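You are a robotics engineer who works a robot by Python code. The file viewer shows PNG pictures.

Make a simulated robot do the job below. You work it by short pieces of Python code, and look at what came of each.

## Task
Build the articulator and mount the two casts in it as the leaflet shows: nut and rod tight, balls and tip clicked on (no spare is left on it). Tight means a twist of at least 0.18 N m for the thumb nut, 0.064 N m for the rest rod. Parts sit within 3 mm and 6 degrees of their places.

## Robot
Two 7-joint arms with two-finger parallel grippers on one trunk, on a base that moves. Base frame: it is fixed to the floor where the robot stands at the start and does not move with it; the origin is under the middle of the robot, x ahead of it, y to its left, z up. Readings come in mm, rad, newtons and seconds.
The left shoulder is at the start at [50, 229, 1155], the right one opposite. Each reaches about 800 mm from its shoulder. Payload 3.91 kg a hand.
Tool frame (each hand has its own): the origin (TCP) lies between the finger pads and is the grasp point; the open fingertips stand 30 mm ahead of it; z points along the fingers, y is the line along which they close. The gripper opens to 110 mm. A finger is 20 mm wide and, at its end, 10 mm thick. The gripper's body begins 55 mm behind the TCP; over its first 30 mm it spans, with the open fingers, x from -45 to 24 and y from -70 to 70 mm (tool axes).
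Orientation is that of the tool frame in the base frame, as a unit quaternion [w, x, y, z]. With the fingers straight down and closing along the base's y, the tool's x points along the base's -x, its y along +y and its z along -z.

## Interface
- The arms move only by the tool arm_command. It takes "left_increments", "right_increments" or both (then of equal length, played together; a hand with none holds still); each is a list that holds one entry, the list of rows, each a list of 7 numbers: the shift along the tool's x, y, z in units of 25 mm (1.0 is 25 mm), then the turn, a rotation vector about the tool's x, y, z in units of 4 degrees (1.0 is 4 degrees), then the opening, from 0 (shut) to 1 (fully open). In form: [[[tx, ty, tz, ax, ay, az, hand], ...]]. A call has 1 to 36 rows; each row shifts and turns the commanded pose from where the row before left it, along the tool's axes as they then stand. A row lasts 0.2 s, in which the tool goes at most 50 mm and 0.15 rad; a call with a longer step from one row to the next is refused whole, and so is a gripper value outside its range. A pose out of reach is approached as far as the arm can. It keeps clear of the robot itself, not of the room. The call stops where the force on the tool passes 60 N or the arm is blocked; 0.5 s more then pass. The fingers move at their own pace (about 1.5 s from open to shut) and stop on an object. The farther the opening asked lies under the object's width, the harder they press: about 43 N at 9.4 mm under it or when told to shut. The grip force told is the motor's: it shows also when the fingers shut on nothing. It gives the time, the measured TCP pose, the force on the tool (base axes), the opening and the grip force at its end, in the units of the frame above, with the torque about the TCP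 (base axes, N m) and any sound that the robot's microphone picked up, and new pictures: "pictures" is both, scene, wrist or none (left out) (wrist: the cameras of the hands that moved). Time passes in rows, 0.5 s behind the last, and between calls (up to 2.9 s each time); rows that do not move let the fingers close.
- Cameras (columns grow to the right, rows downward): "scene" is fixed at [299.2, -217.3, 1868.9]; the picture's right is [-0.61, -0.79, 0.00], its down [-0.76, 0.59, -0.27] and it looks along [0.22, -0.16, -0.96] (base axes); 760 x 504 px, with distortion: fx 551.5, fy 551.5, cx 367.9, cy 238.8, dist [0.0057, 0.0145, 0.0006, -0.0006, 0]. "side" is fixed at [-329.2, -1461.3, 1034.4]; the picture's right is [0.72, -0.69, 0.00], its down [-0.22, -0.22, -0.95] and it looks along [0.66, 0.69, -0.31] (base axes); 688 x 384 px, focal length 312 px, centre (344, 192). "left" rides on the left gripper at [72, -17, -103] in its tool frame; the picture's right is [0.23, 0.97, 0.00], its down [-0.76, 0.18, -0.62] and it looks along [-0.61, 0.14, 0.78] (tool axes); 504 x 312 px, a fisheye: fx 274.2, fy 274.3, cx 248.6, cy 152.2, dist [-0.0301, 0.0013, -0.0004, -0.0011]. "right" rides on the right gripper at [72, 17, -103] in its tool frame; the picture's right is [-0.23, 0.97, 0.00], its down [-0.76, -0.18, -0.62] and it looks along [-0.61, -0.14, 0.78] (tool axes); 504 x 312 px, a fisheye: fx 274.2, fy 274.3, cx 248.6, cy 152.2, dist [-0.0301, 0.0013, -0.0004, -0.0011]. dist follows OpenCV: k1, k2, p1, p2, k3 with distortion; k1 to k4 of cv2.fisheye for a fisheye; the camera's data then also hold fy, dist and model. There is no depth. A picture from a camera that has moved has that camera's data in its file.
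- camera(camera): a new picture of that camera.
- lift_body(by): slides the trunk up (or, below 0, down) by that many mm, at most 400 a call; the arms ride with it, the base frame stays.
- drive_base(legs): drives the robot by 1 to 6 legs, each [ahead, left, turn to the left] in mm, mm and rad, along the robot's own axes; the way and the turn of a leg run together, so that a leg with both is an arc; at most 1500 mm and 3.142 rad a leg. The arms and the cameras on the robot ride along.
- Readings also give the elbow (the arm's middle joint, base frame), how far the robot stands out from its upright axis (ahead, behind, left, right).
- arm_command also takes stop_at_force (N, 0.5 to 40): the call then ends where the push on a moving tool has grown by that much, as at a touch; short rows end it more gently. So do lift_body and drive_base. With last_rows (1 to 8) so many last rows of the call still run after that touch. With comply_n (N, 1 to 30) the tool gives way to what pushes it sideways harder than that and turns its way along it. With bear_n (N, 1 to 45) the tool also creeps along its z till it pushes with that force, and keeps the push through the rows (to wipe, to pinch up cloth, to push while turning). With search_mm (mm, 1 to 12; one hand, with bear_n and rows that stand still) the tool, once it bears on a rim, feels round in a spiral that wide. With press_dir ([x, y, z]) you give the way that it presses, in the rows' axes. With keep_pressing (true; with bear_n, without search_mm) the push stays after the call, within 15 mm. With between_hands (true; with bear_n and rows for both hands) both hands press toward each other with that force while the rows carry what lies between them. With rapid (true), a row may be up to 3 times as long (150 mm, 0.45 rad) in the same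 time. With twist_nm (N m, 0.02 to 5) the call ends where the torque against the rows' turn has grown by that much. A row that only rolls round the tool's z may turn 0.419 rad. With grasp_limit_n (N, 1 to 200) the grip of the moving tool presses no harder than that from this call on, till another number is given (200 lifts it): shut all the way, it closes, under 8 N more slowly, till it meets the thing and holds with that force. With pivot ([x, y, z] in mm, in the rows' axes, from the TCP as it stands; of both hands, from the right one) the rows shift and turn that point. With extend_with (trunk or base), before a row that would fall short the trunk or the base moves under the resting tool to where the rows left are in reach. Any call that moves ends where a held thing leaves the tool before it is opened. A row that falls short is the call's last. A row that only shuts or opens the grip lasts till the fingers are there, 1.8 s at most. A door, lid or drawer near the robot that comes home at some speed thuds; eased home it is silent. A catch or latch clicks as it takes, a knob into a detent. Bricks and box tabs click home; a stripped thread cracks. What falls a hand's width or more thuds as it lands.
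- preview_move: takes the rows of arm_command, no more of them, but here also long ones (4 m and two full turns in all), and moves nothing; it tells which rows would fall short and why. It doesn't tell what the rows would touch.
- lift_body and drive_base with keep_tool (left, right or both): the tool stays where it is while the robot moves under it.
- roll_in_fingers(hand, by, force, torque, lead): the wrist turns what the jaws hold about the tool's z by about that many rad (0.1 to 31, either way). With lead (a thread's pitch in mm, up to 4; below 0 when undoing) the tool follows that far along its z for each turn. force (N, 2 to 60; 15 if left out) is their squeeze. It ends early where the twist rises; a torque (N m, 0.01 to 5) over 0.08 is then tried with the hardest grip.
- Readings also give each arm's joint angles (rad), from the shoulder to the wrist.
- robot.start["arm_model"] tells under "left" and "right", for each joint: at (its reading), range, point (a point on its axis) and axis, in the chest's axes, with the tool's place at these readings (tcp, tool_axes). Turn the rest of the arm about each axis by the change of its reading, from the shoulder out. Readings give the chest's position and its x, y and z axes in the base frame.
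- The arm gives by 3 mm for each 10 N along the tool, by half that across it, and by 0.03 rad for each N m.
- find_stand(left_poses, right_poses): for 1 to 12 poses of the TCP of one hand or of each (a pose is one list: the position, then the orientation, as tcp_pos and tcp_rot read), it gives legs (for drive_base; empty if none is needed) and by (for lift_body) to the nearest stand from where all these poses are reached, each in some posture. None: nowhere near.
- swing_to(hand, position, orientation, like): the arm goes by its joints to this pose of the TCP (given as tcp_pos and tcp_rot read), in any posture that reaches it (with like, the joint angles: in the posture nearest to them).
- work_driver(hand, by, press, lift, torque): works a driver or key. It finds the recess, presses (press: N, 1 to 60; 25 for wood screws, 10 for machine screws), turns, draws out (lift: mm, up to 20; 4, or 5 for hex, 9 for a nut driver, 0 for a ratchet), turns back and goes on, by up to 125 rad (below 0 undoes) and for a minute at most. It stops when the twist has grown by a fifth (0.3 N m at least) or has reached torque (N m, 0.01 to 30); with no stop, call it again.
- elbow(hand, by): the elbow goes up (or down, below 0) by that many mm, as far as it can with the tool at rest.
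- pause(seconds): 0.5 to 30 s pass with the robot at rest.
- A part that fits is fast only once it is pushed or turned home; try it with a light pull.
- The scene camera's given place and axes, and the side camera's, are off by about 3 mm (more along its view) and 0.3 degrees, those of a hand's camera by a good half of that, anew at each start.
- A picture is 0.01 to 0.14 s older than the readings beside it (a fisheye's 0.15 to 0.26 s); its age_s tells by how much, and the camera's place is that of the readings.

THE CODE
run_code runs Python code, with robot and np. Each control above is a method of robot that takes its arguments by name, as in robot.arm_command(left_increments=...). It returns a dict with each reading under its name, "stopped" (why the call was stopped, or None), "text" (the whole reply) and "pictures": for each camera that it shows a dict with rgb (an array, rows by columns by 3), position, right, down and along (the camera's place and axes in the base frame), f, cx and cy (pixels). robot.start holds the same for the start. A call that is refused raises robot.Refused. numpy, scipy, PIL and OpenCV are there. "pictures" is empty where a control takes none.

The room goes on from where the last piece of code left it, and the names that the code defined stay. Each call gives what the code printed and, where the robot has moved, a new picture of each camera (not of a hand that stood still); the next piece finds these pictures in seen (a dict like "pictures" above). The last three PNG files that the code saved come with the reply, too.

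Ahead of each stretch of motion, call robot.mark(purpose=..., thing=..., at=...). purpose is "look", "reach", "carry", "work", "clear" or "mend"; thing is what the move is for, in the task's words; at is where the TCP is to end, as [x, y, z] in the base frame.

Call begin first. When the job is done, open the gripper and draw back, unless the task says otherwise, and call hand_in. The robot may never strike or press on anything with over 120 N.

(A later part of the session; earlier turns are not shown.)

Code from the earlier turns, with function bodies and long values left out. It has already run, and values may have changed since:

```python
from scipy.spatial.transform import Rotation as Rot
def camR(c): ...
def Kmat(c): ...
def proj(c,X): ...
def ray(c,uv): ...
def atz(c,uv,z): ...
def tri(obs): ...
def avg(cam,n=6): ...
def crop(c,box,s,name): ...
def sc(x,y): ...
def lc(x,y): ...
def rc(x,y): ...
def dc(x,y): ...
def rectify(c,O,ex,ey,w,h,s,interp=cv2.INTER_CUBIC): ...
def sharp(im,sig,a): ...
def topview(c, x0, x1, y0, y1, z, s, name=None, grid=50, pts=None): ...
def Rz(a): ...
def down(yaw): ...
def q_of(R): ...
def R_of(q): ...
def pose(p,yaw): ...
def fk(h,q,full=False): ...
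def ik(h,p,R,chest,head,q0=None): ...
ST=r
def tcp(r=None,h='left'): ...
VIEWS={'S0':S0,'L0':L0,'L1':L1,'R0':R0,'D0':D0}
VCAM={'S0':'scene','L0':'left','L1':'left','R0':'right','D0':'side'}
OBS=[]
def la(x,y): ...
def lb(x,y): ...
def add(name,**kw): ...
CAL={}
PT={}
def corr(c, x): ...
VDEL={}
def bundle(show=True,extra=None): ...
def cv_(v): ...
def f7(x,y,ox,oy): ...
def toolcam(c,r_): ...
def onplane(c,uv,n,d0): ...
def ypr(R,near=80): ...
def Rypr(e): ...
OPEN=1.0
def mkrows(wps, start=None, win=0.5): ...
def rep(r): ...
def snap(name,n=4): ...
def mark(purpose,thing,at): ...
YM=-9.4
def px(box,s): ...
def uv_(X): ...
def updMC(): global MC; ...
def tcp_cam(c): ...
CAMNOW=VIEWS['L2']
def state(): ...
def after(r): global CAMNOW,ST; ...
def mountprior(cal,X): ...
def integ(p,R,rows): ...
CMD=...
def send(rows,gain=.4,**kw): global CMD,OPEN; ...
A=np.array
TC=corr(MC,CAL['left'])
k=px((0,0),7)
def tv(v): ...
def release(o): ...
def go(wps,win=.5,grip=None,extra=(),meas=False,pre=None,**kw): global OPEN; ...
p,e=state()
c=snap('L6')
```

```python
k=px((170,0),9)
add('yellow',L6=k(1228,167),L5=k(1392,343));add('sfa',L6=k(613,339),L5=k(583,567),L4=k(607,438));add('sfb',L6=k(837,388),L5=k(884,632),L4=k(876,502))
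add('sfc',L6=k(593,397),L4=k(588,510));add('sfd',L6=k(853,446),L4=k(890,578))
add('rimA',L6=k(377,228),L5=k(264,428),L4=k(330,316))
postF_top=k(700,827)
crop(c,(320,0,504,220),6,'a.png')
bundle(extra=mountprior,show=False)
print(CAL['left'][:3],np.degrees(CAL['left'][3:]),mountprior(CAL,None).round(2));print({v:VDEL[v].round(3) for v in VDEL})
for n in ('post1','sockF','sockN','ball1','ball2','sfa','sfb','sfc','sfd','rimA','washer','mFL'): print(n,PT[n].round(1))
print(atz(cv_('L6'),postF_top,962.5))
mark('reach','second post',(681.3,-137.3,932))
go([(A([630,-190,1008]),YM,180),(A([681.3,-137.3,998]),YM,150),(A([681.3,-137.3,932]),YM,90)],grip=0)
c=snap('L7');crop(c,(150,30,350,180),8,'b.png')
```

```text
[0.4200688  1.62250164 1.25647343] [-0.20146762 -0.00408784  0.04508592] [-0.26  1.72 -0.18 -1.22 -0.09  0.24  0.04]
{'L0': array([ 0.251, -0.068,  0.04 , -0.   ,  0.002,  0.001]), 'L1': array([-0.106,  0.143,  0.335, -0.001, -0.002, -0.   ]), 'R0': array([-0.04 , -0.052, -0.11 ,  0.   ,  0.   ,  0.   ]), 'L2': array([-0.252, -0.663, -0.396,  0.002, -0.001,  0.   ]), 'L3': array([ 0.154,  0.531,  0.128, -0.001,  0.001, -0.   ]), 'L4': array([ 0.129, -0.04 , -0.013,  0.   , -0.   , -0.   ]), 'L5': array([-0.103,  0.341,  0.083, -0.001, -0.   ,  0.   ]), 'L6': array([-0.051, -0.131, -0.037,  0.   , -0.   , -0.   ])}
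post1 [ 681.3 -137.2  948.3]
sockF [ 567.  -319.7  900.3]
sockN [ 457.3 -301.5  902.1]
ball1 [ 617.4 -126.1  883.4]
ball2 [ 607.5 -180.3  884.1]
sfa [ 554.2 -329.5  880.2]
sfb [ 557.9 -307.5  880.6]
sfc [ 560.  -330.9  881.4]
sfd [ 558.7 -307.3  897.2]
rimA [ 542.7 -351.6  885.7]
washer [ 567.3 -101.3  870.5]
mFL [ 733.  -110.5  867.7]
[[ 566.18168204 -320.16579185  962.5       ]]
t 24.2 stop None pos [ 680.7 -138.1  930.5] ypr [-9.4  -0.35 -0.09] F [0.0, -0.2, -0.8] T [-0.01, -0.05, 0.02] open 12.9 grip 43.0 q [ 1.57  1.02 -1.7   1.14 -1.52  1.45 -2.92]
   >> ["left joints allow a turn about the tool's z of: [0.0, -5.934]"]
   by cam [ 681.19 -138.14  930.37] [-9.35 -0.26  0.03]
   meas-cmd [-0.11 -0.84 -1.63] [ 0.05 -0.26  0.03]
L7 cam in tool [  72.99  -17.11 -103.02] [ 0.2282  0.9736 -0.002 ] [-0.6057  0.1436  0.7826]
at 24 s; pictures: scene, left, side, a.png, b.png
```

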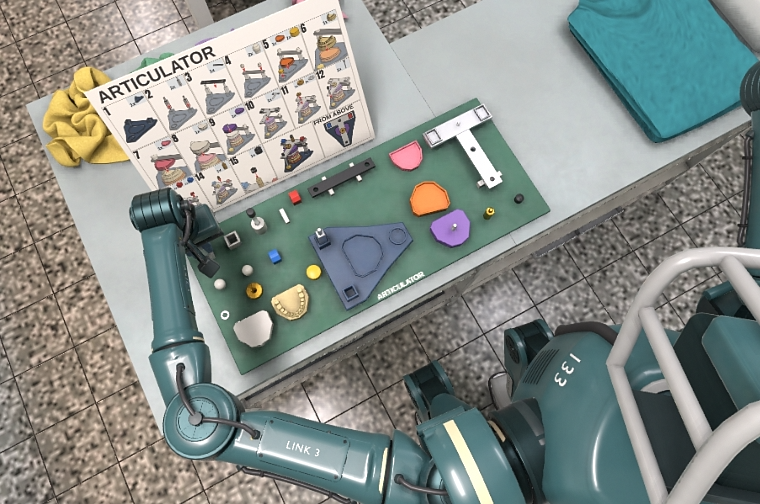

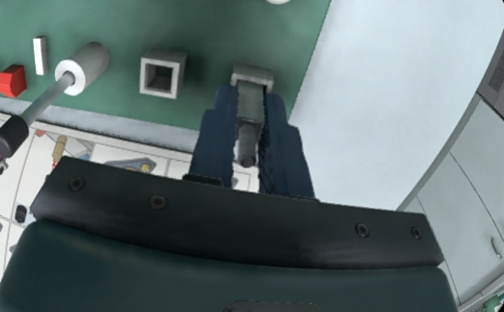

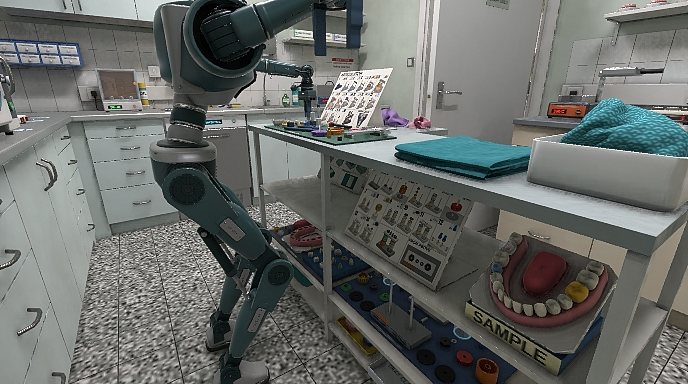

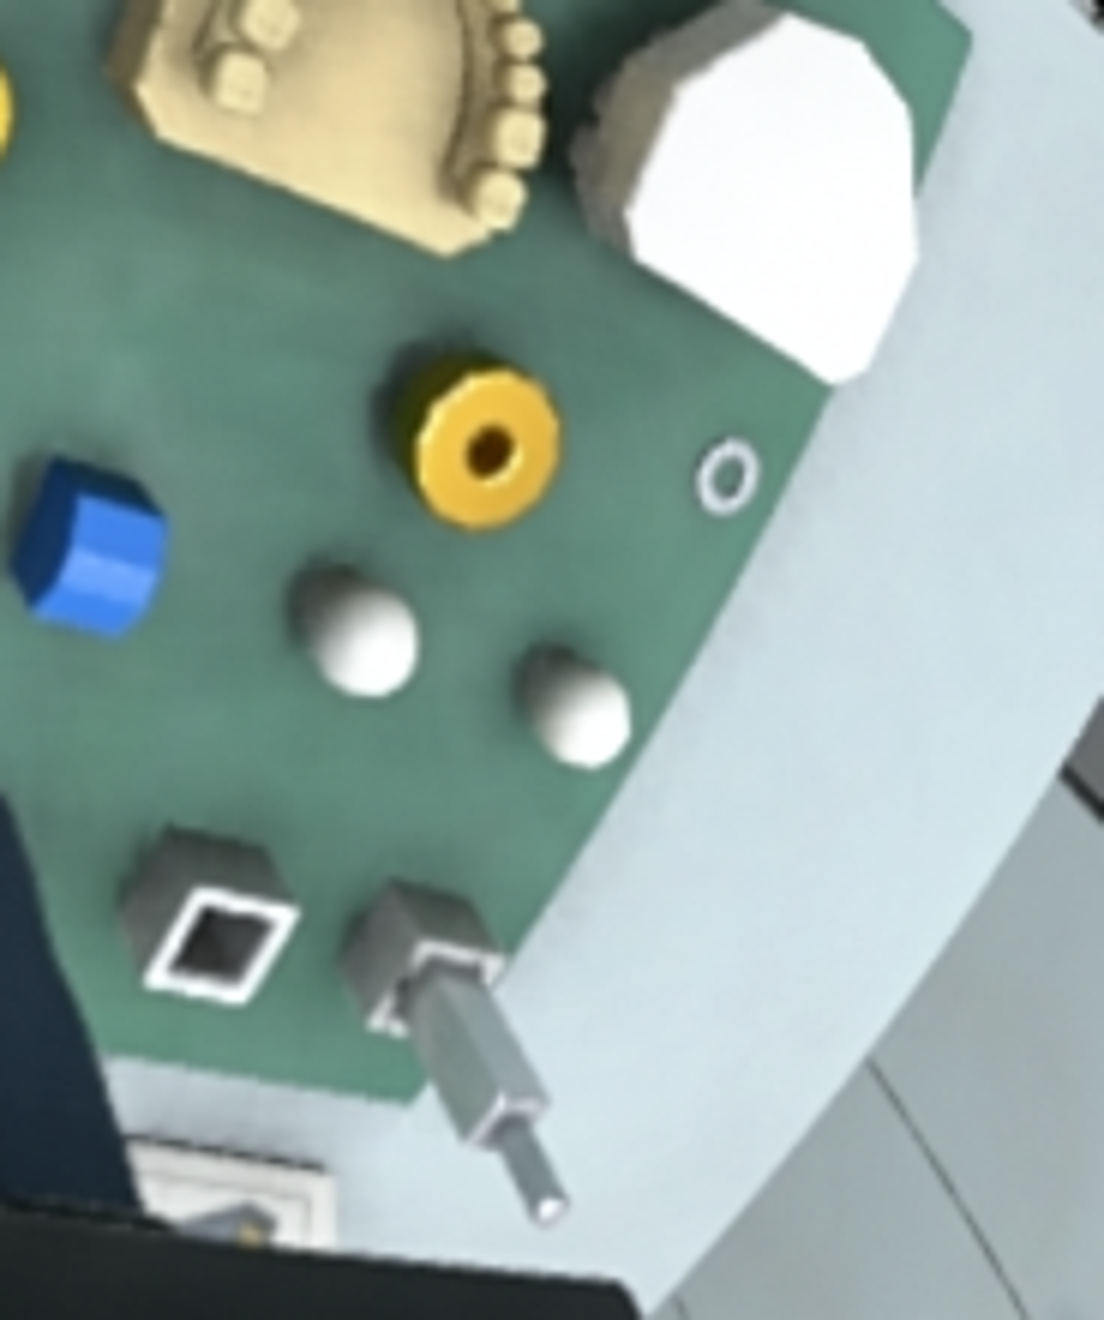

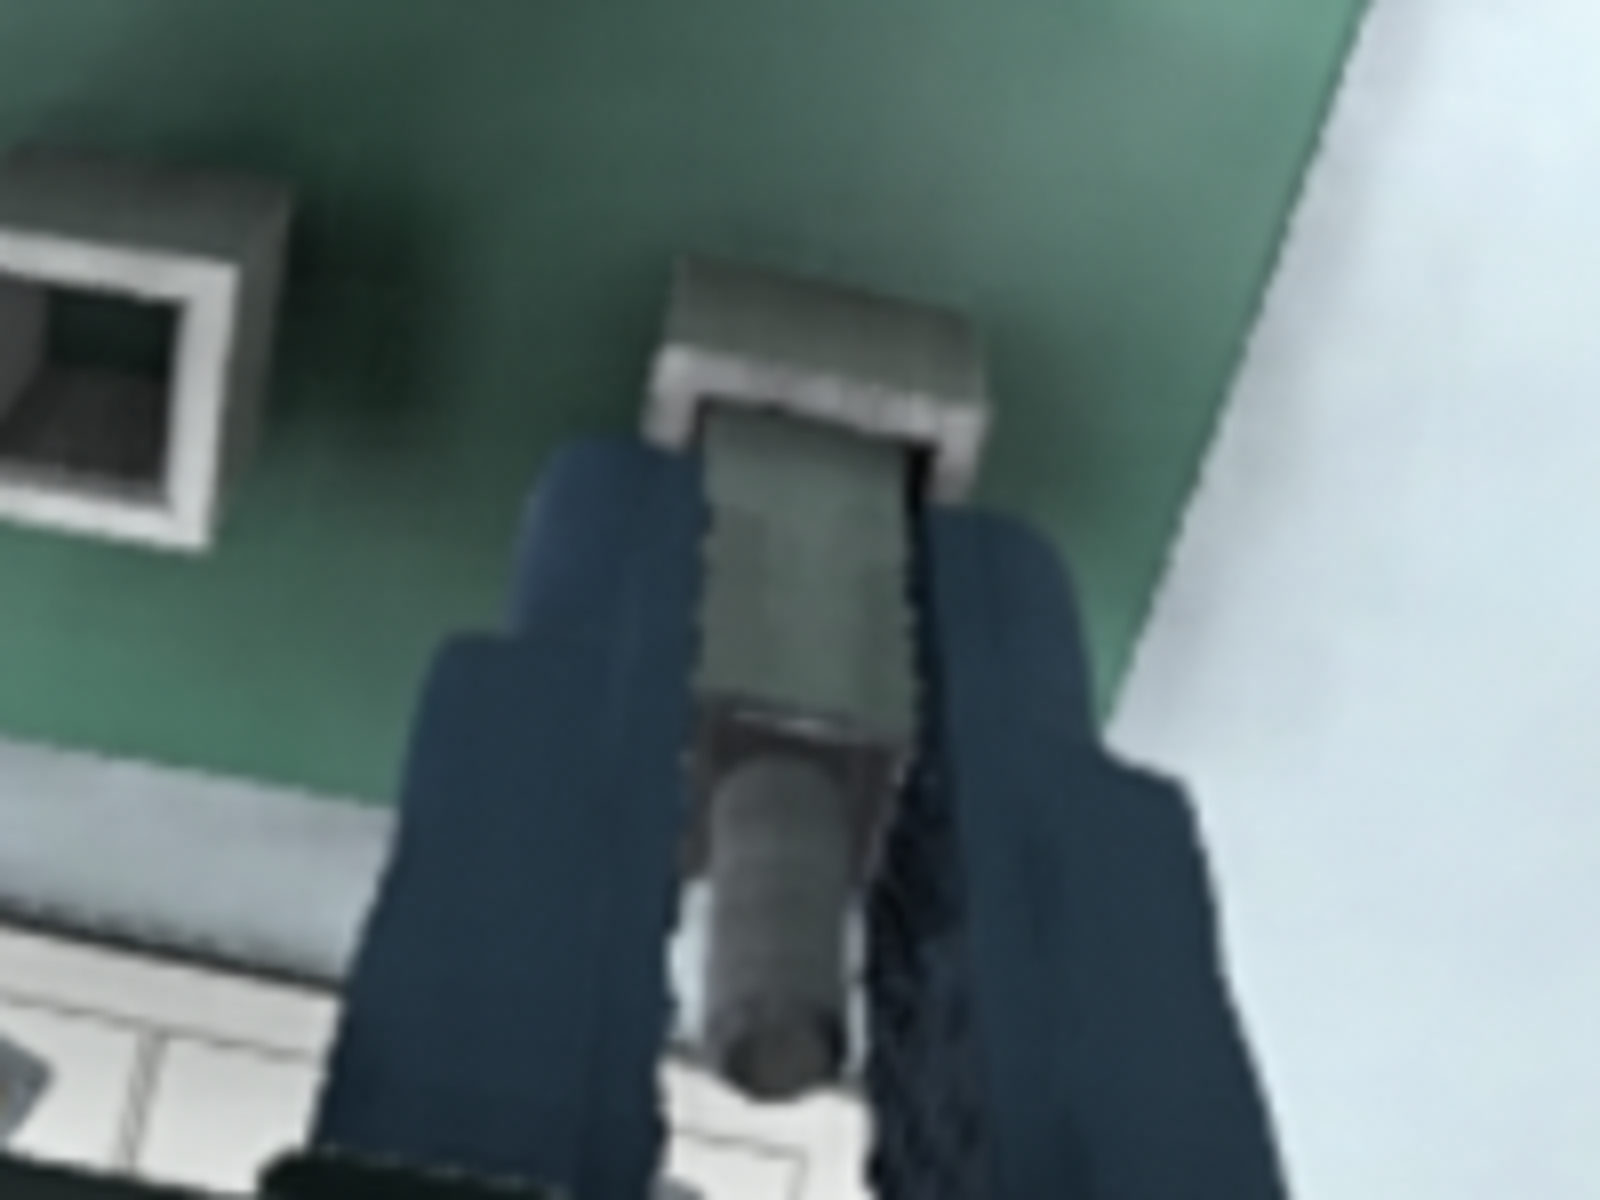

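```python
k=px((320,0),6);add('nut',L6=k(488,450));add('washer',L6=k(728,477));add('ball2',L6=k(367,640));add('ball1',L6=k(584,717));add('mFL',L6=k(412,1104));add('post1',L6=k(549,1206));add('mNL',L6=k(972,37))
OBS[:]=[o for o in OBS if o[0] not in('sfc','sfd')]
def fused(c=None,r_=None):
    p,R=tcp_cam(c or CAMNOW);p2,R2=tcp(r_);return (p+p2)/2,Rot.from_matrix([R,R2]).mean(weights=[.6,.4]).as_matrix()
def state():
    p,R=fused();return p,ypr(R)
def send(rows,gain=.4,**kw):
    global OPEN,CMD
    r=robot.arm_command(left_increments=[rows],pictures='wrist',**kw);OPEN=rows[-1][6];after(r)
    p,R=integ(*CMD,rows);pm,Rm=fused()
    if r['stopped'] or 'bear_n' in kw or 'comply_n' in kw: CMD=(pm,Rm)
    else:
        print('   meas-cmd',(pm-p).round(2),(ypr(Rm)-ypr(R)).round(2))
        CMD=(p+gain*(pm-p),Rot.from_rotvec(gain*Rot.from_matrix(Rm@R.T).as_rotvec()).as_matrix()@R)
    return r
def fusecam(c):
    p,R=fused(c,c['st']);d=dict(c);d['position']=p+R@MC['position'];d['right'],d['down'],d['along']=camR(MC)@R.T;return d
RAW={}
def snap(name,n=4):
    c=avg('left',n);c['st']=ST;RAW[name]=c;VIEWS[name]=fusecam(c);VCAM[name]='left';return VIEWS[name]
for v in list(VIEWS):
    if VCAM[v]=='left': RAW[v]=VIEWS[v];VIEWS[v]=fusecam(RAW[v])
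def rebundle(*names):
    global TC
    updMC()
    for v in RAW: VIEWS[v]=fusecam(RAW[v])
    bundle(extra=mountprior,show=False);TC=corr(MC,CAL['left'])
    print('cam',TC['position'].round(2),camR(TC).round(4).tolist())
    for n in names: print(n,PT[n].round(1),' '.join('%s:%.1f'%(v,np.linalg.norm(proj(cv_(v),PT[n])[0]-uv)) for m,v,uv in OBS if m==n))
rebundle('sockF','sockN','ball1','ball2','barL','barR','sfa','sfb');print({v:VDEL[v][:3].round(2) for v in VDEL})
mark('carry','second post',(458,-302,945))
p0=CMD[0]
go([(p0+[0,0,52],YM,80),(A([464,-295,982]),YM,180),(A([458,-302,978]),YM,80),(A([458,-302,971]),YM,40)])
c=snap('L8');crop(c,(170,0,330,140),9,'a.png')
```

```text
cam [  71.92  -15.99 -103.1 ] [[0.2264, 0.974, 0.0002], [-0.7587, 0.1765, -0.627], [-0.6108, 0.1418, 0.779]]
sockF [ 567.1 -319.7  900.6] S0:0.2 L0:0.3 L1:0.1
sockN [ 457.5 -301.5  902.2] S0:0.5 L0:0.4 L1:0.1
ball1 [ 617.4 -126.3  883.8] S0:0.4 L0:0.4 L1:0.2 L3:0.2 L4:0.2 L6:0.2
ball2 [ 607.6 -180.6  884.3] S0:0.2 L0:0.1 L1:0.2 L4:0.1 L6:0.2
barL [ 656.7 -370.2  887.5] S0:0.2 L0:0.5 L1:0.4 L2:0.4 L3:0.1
barR [ 639.1 -479.7  885.8] S0:0.2 L0:0.2 L1:0.2 L4:0.1
sfa [ 554.1 -329.6  881.3] L6:0.1 L5:0.2 L4:0.3
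sfb [ 557.7 -307.7  881.8] L6:0.5 L5:0.2 L4:0.2
{'L0': array([ 0.16, -0.04,  0.06]), 'L1': array([-0.15,  0.12,  0.33]), 'R0': array([-0.03, -0.04, -0.11]), 'L2': array([ 0.01, -0.41, -0.41]), 'L3': array([0.08, 0.17, 0.23]), 'L4': array([-0.12,  0.02, -0.13]), 'L5': array([-0.08,  0.32,  0.1 ]), 'L6': array([ 0.1 , -0.09, -0.06])}
t 27.5 stop None pos [ 459.  -300.9  970.9] ypr [-9.4   0.02  0.23] F [-0.1, 0.2, -1.2] T [0.0, -0.05, 0.0] open 12.9 grip 43.0 q [ 1.74  1.14 -1.73  2.21 -1.52  1.53 -1.97]
   >> ["left joints allow a turn about the tool's z of: [1.047, -4.887]"]
   by cam [ 459.23 -301.08  970.77] [-9.47  0.04  0.21]
   meas-cmd [ 1.23  0.92 -0.23] [-0.07  0.04  0.21]
at 28 s; pictures: scene, left, side, a.png
```

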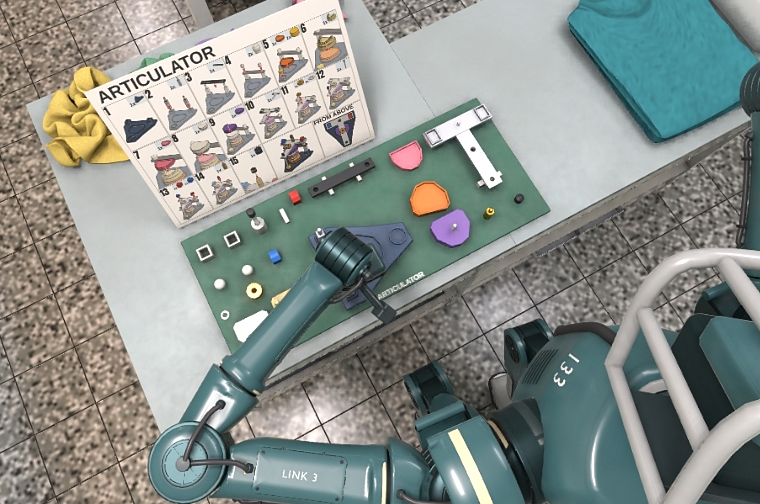

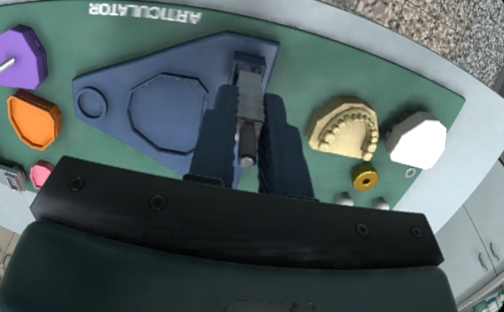

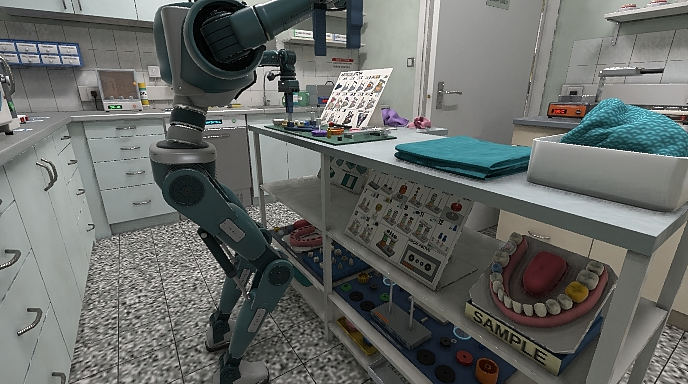

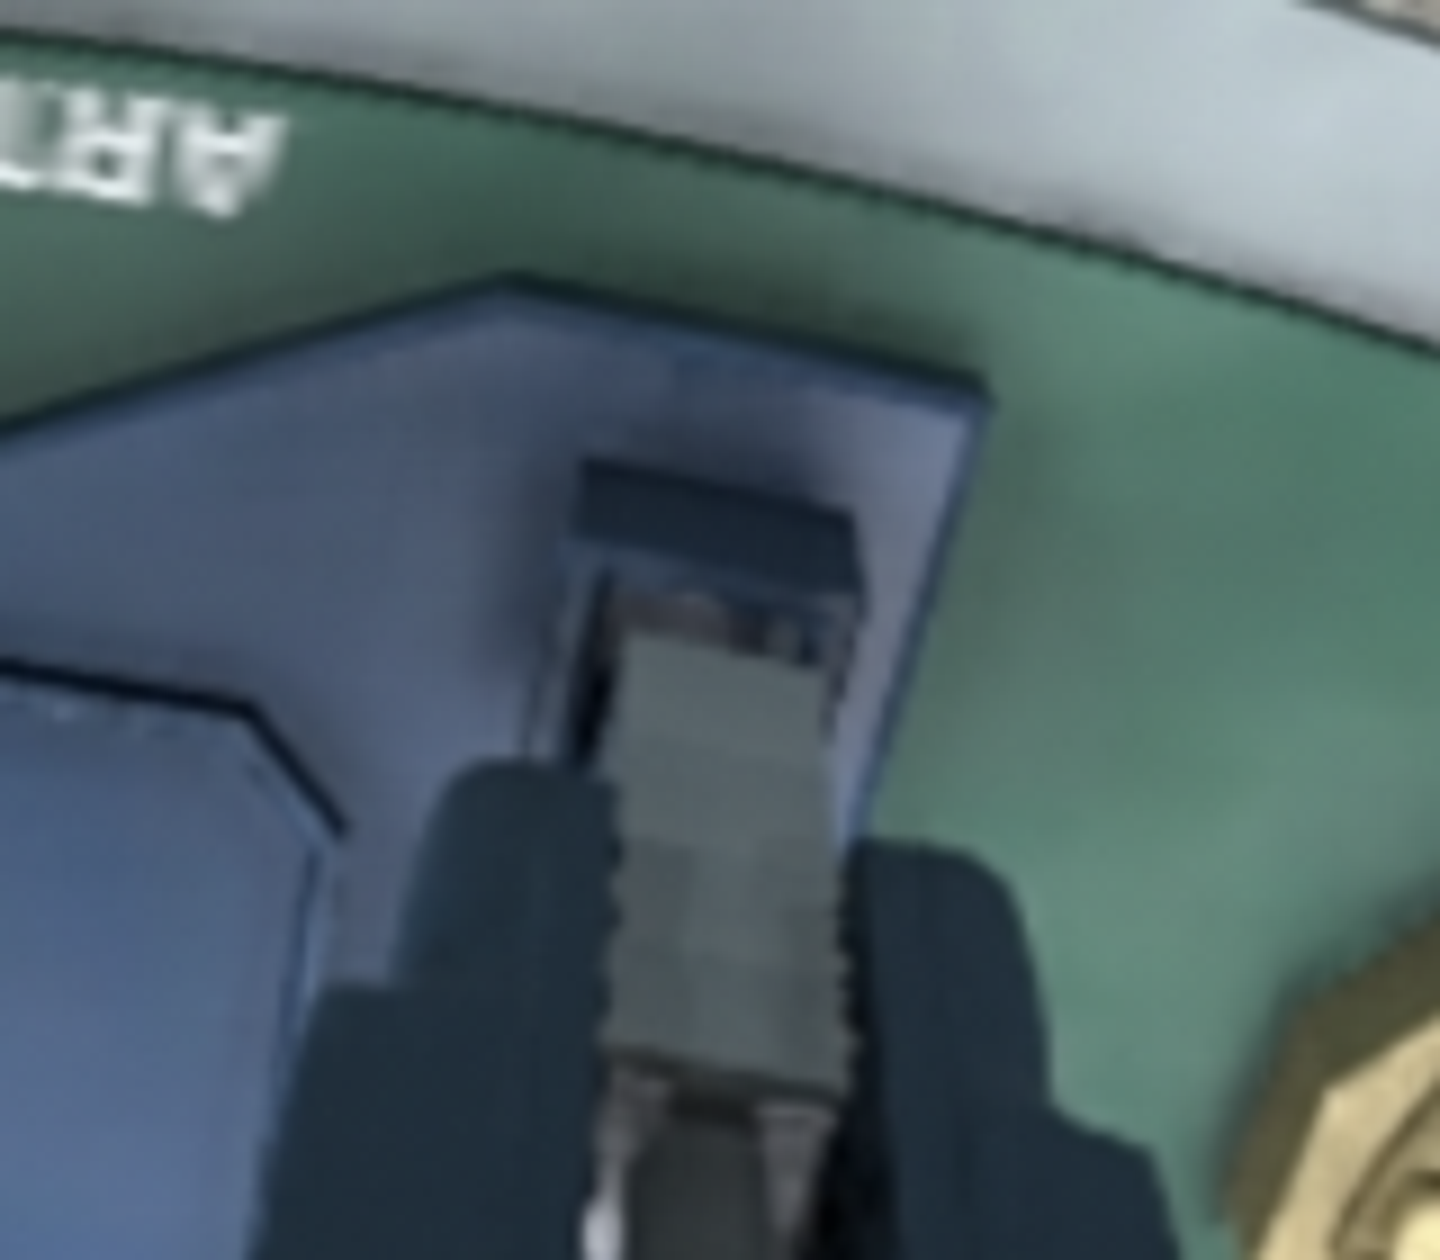

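```python
k=px((170,0),9)
print('post bottom',atz(TC,[k(626,630),k(822,675)],63).round(2), 'first:',atz(TC,[k(622,637),k(815,680)],63).round(2))
print('socket top',atz(TC,[k(568,533),k(866,598)],970.8-901).round(2),'first',atz(TC,[k(588,510),k(890,578)],971.5-901).round(2))
print('socket foot',atz(TC,[k(583,456),k(852,516)],970.8-881).round(2),'first',atz(TC,[k(607,438),k(876,502)],971.5-881).round(2))
crop(c,(0,0,240,200),6,'a.png');crop(c,(290,70,490,220),7,'b.png')
```

```text
post bottom [[ 6.76 -7.15 63.  ]
 [ 6.5   7.37 63.  ]] first: [[ 6.16 -7.31 63.  ]
 [ 6.    6.98 63.  ]]
socket top [[ 10.81 -12.59  69.8 ]
 [ 10.71   9.95  69.8 ]] first [[ 12.67 -11.51  70.5 ]
 [ 12.47  11.37  70.5 ]]
socket foot [[ 10.62 -12.39  89.8 ]
 [ 10.44   9.99  89.8 ]] first [[ 12.35 -10.81  90.5 ]
 [ 11.89  11.68  90.5 ]]
at 28 s; pictures: a.png, b.png
```

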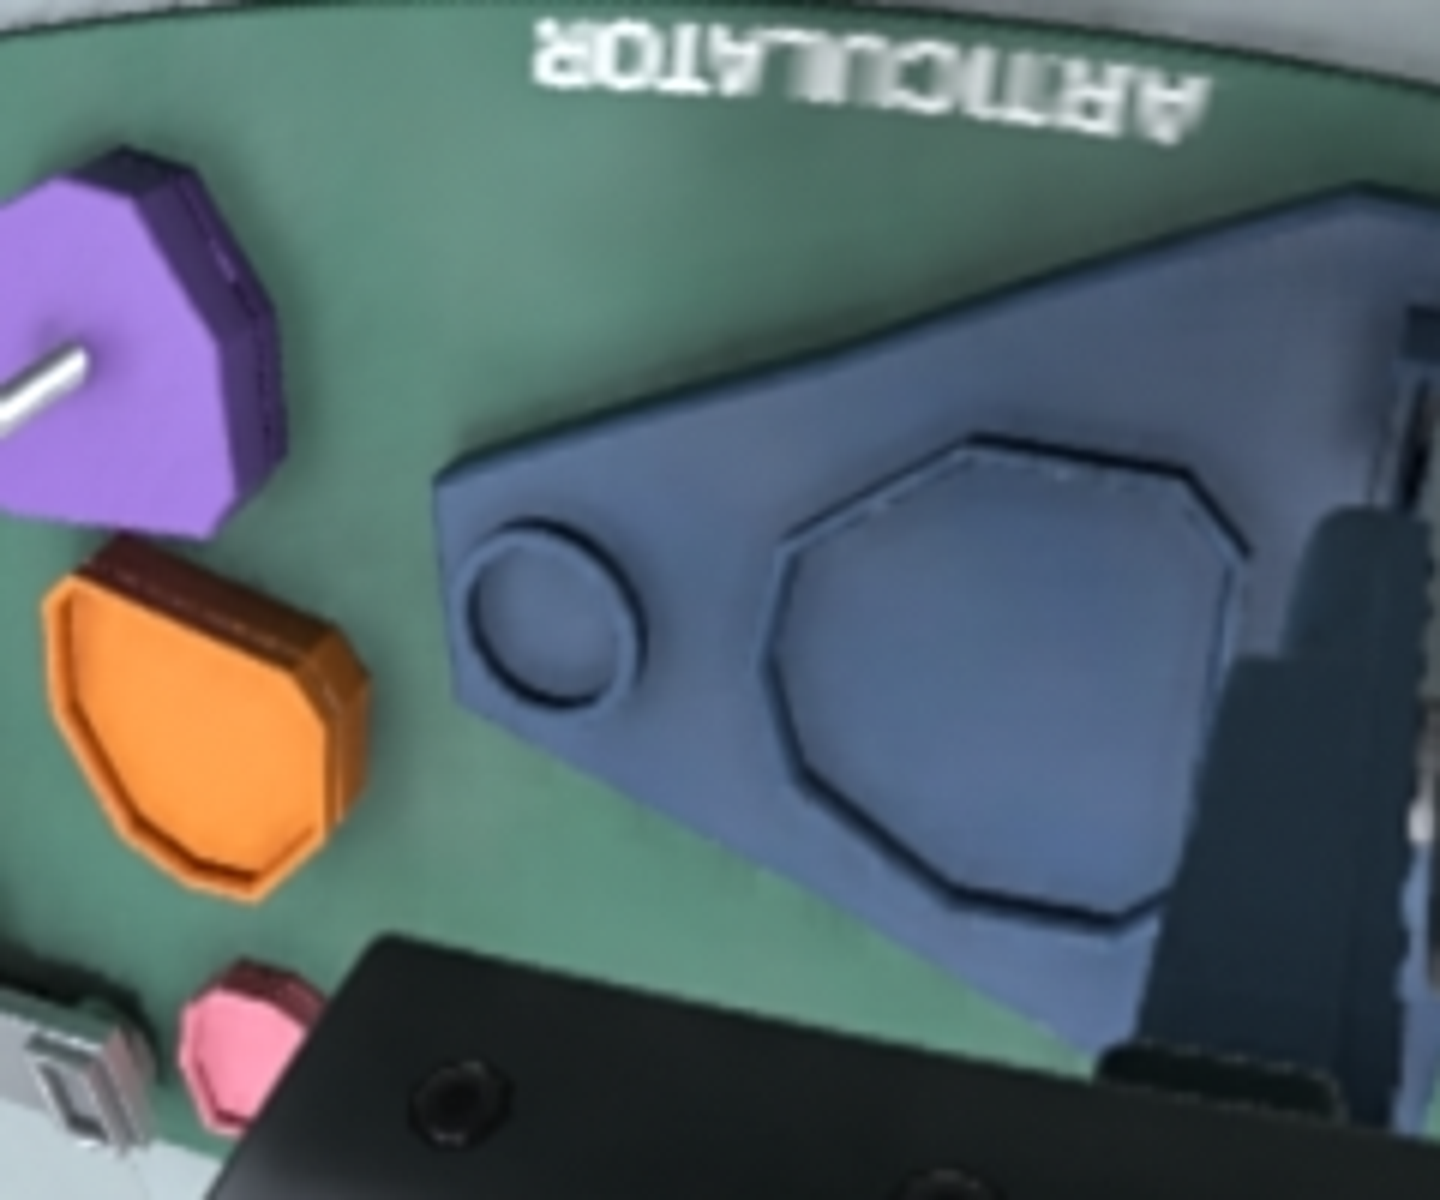

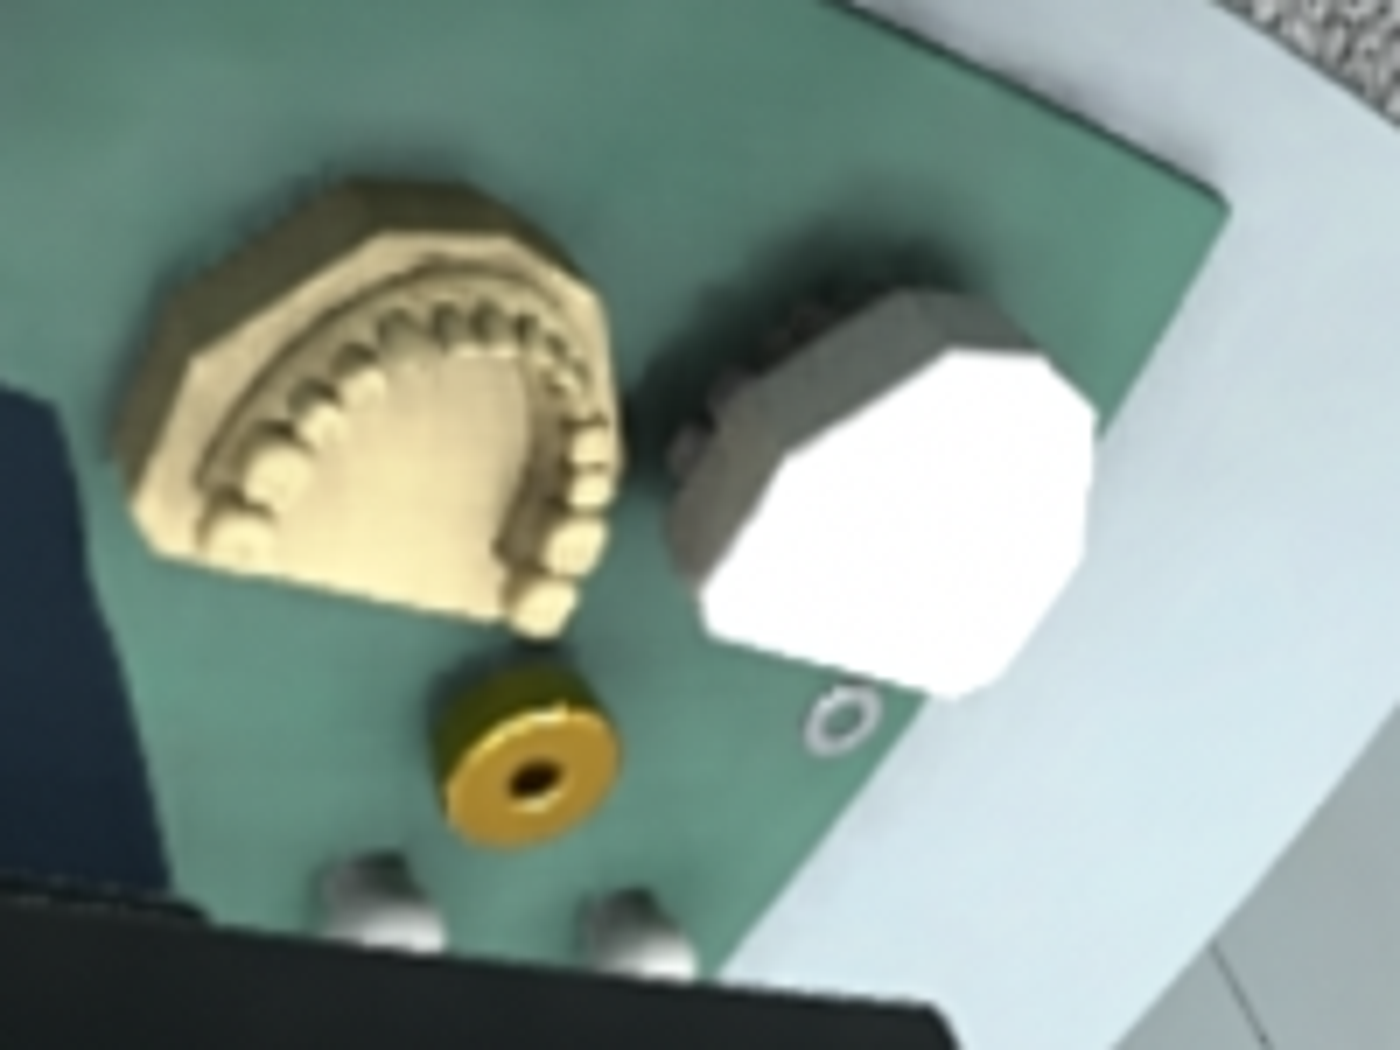

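```python
k=px((290,70),7);add('nut',L8=k(535,779));add('washer',L8=k(842,719));add('mNL',L8=k(1230,210))
p,e=state();p=p+tv([-.6,-1.4,0])
go([(A([p[0],p[1],966]),e,20),(A([p[0],p[1],939]),e,25)],meas=True,stop_at_force=8)
c=snap('L9');crop(c,(170,0,330,140),9,'a.png')
```

```text
t 30.0 stop stopped in row 10 (left hand): the force on the tool changed by as much as was asked; the commanded pose now lies on the row's line, as far along as the tool got pos [ 458.4 -302.5  944.4] ypr [-9.4   0.03  0.34] F [0.8, 1.3, 1.6] T [0.02, 0.06, 0.01] open 12.9 grip 43.1 q [ 1.68  1.13 -1.75  2.21 -1.59  1.48 -1.96]
   >> ["left joints allow a turn about the tool's z of: [1.047, -4.887]", "stopped in row 10 (left hand): the force on the tool changed by as much as was asked; the commanded pose now lies on the row's line, as far along as the tool got"]
   by cam [ 457.93 -303.18  944.5 ] [-9.4  -0.01  0.37]
at 30 s; pictures: scene, left, side, a.png
```

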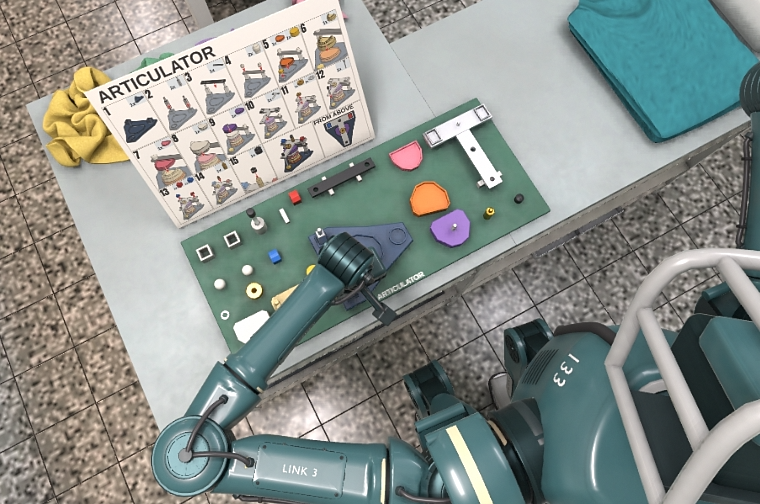

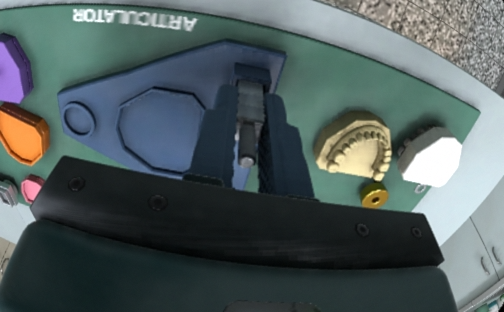

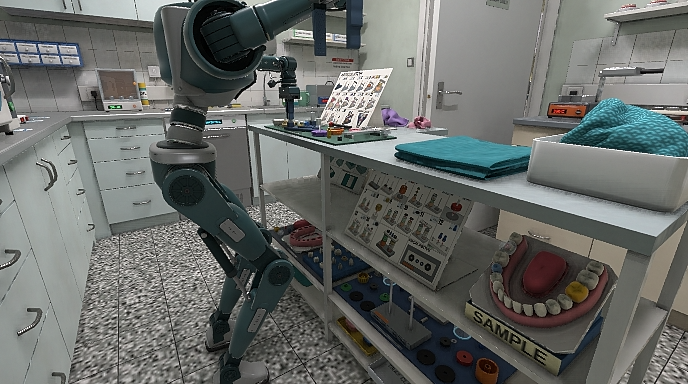

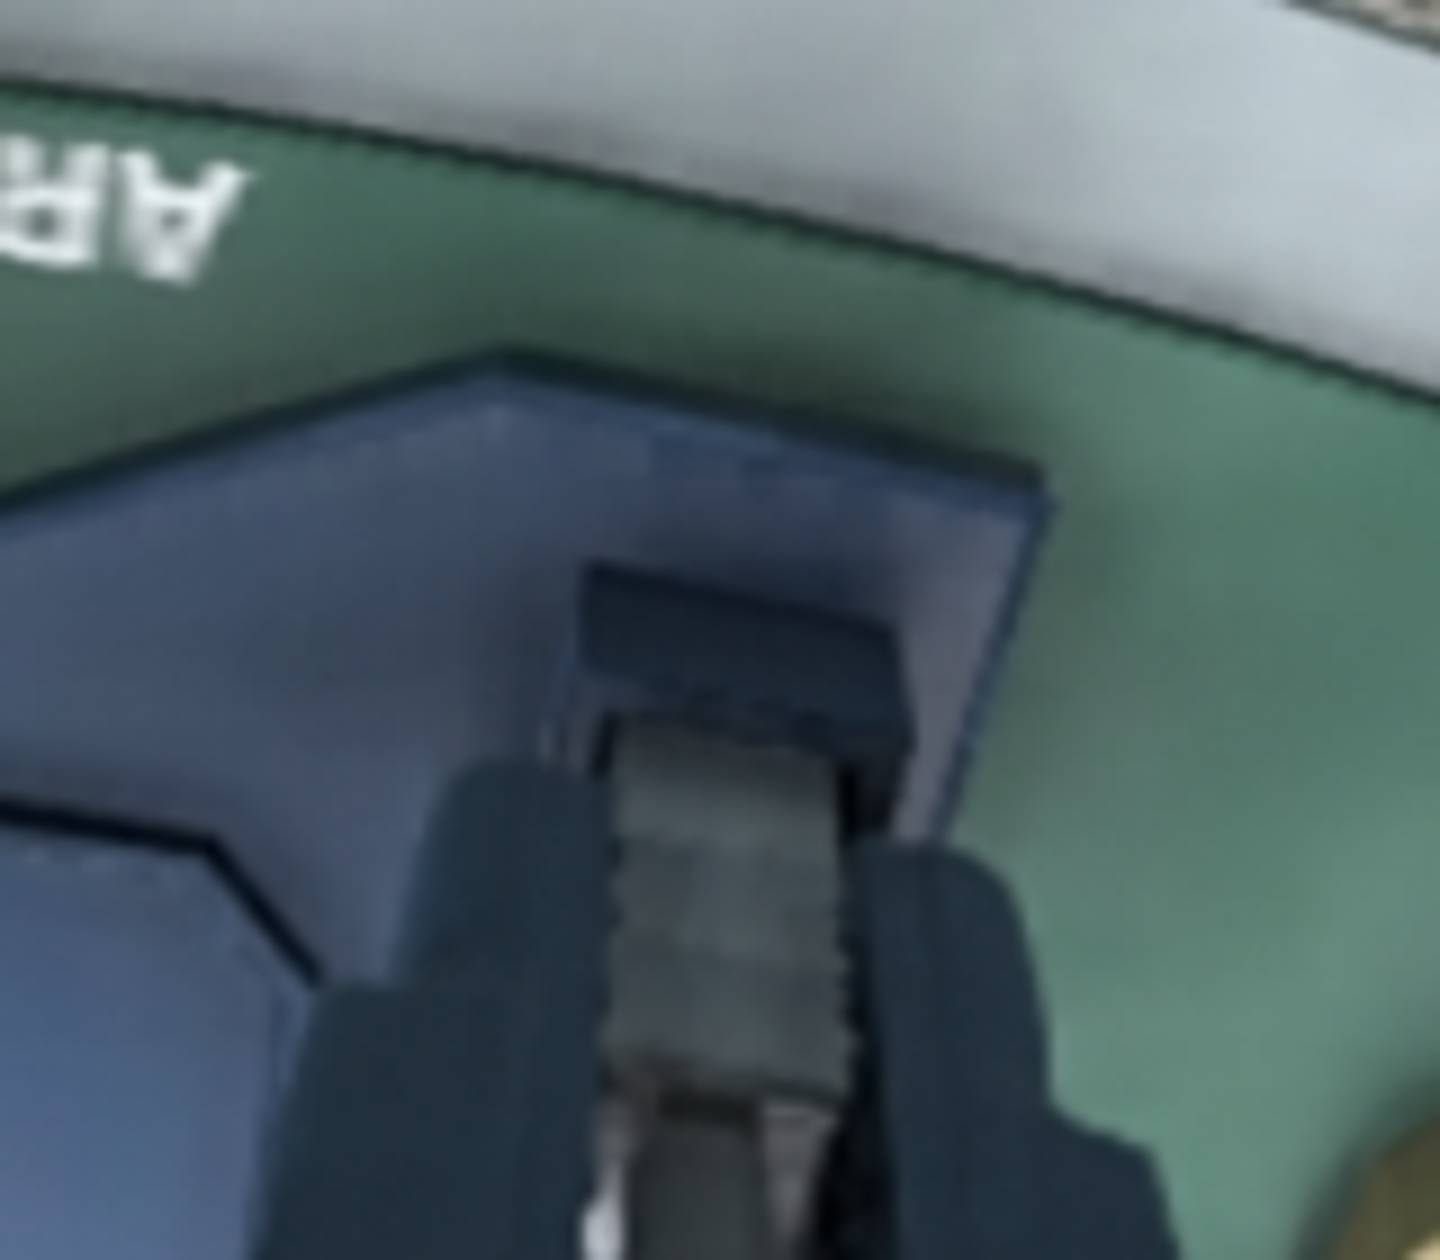

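```python
rebundle('barL','barR','sockF','sockN')
p,e=state()
bc=(PT['barL']+PT['barR'])/2;bd=PT['barL']-PT['barR'];bd[2]=0;bd/=np.linalg.norm(bd);ybar=np.degrees(np.arctan2(bd[1],bd[0]));print(bc,ybar)
g=bc-8*bd
mark('clear','second post',p+[0,0,62])
go([(p+[0,0,62],YM,120)],pre=40)
c=snap('L10');crop(c,(170,0,330,200),7,'a.png')
mark('reach','crossbar',(g[0],g[1],906))
go([(A([600,-400,1006]),ybar-15,180),(A([g[0],g[1],950]),ybar,150),(A([g[0],g[1],906]),ybar,70)],grip=0)
c=snap('L11');crop(c,(150,0,350,200),7,'b.png')
```

```text
cam [  71.96  -16.01 -103.1 ] [[0.2267, 0.974, 0.0003], [-0.7585, 0.1767, -0.6272], [-0.611, 0.1419, 0.7788]]
barL [ 656.8 -370.1  887.5] S0:0.2 L0:0.5 L1:0.4 L2:0.4 L3:0.1
barR [ 639.2 -479.7  885.9] S0:0.2 L0:0.2 L1:0.2 L4:0.1
sockF [ 567.2 -319.7  900.6] S0:0.2 L0:0.3 L1:0.1
sockN [ 457.6 -301.5  902.2] S0:0.5 L0:0.4 L1:0.1
[ 648.00988392 -424.89739418  886.71097686] 80.86807126323227
t 32.2 stop None pos [ 458.9 -302.1 1007.2] ypr [-9.52  0.1  -0.24] F [-0.6, 0.1, 0.3] T [0.03, -0.01, 0.03] open 39.8 grip 0.1 q [ 1.78  1.14 -1.65  2.2  -1.43  1.61 -1.98]
   >> ["left joints allow a turn about the tool's z of: [0.873, -4.887]"]
   by cam [ 459.26 -302.47 1006.44] [-9.5   0.16 -0.18]
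   meas-cmd [ 1.33  0.7  -0.07] [-0.1   0.16 -0.18]
t 36.8 stop None pos [ 646.6 -433.1  906.7] ypr [ 8.051e+01  1.600e-01 -1.000e-02] F [0.6, -0.3, 0.2] T [0.04, 0.01, 0.01] open 18.7 grip 42.6 q [ 1.58  0.46 -1.77  1.17 -1.48  1.39 -0.77]
   >> ["left joints allow a turn about the tool's z of: [2.094, -3.665]"]
   by cam [ 645.75 -433.08  906.57] [8.052e+01 2.000e-01 6.000e-02]
   meas-cmd [-0.99 -0.28  0.57] [-0.35  0.2   0.06]
at 37 s; pictures: scene, left, side, a.png, b.png
```

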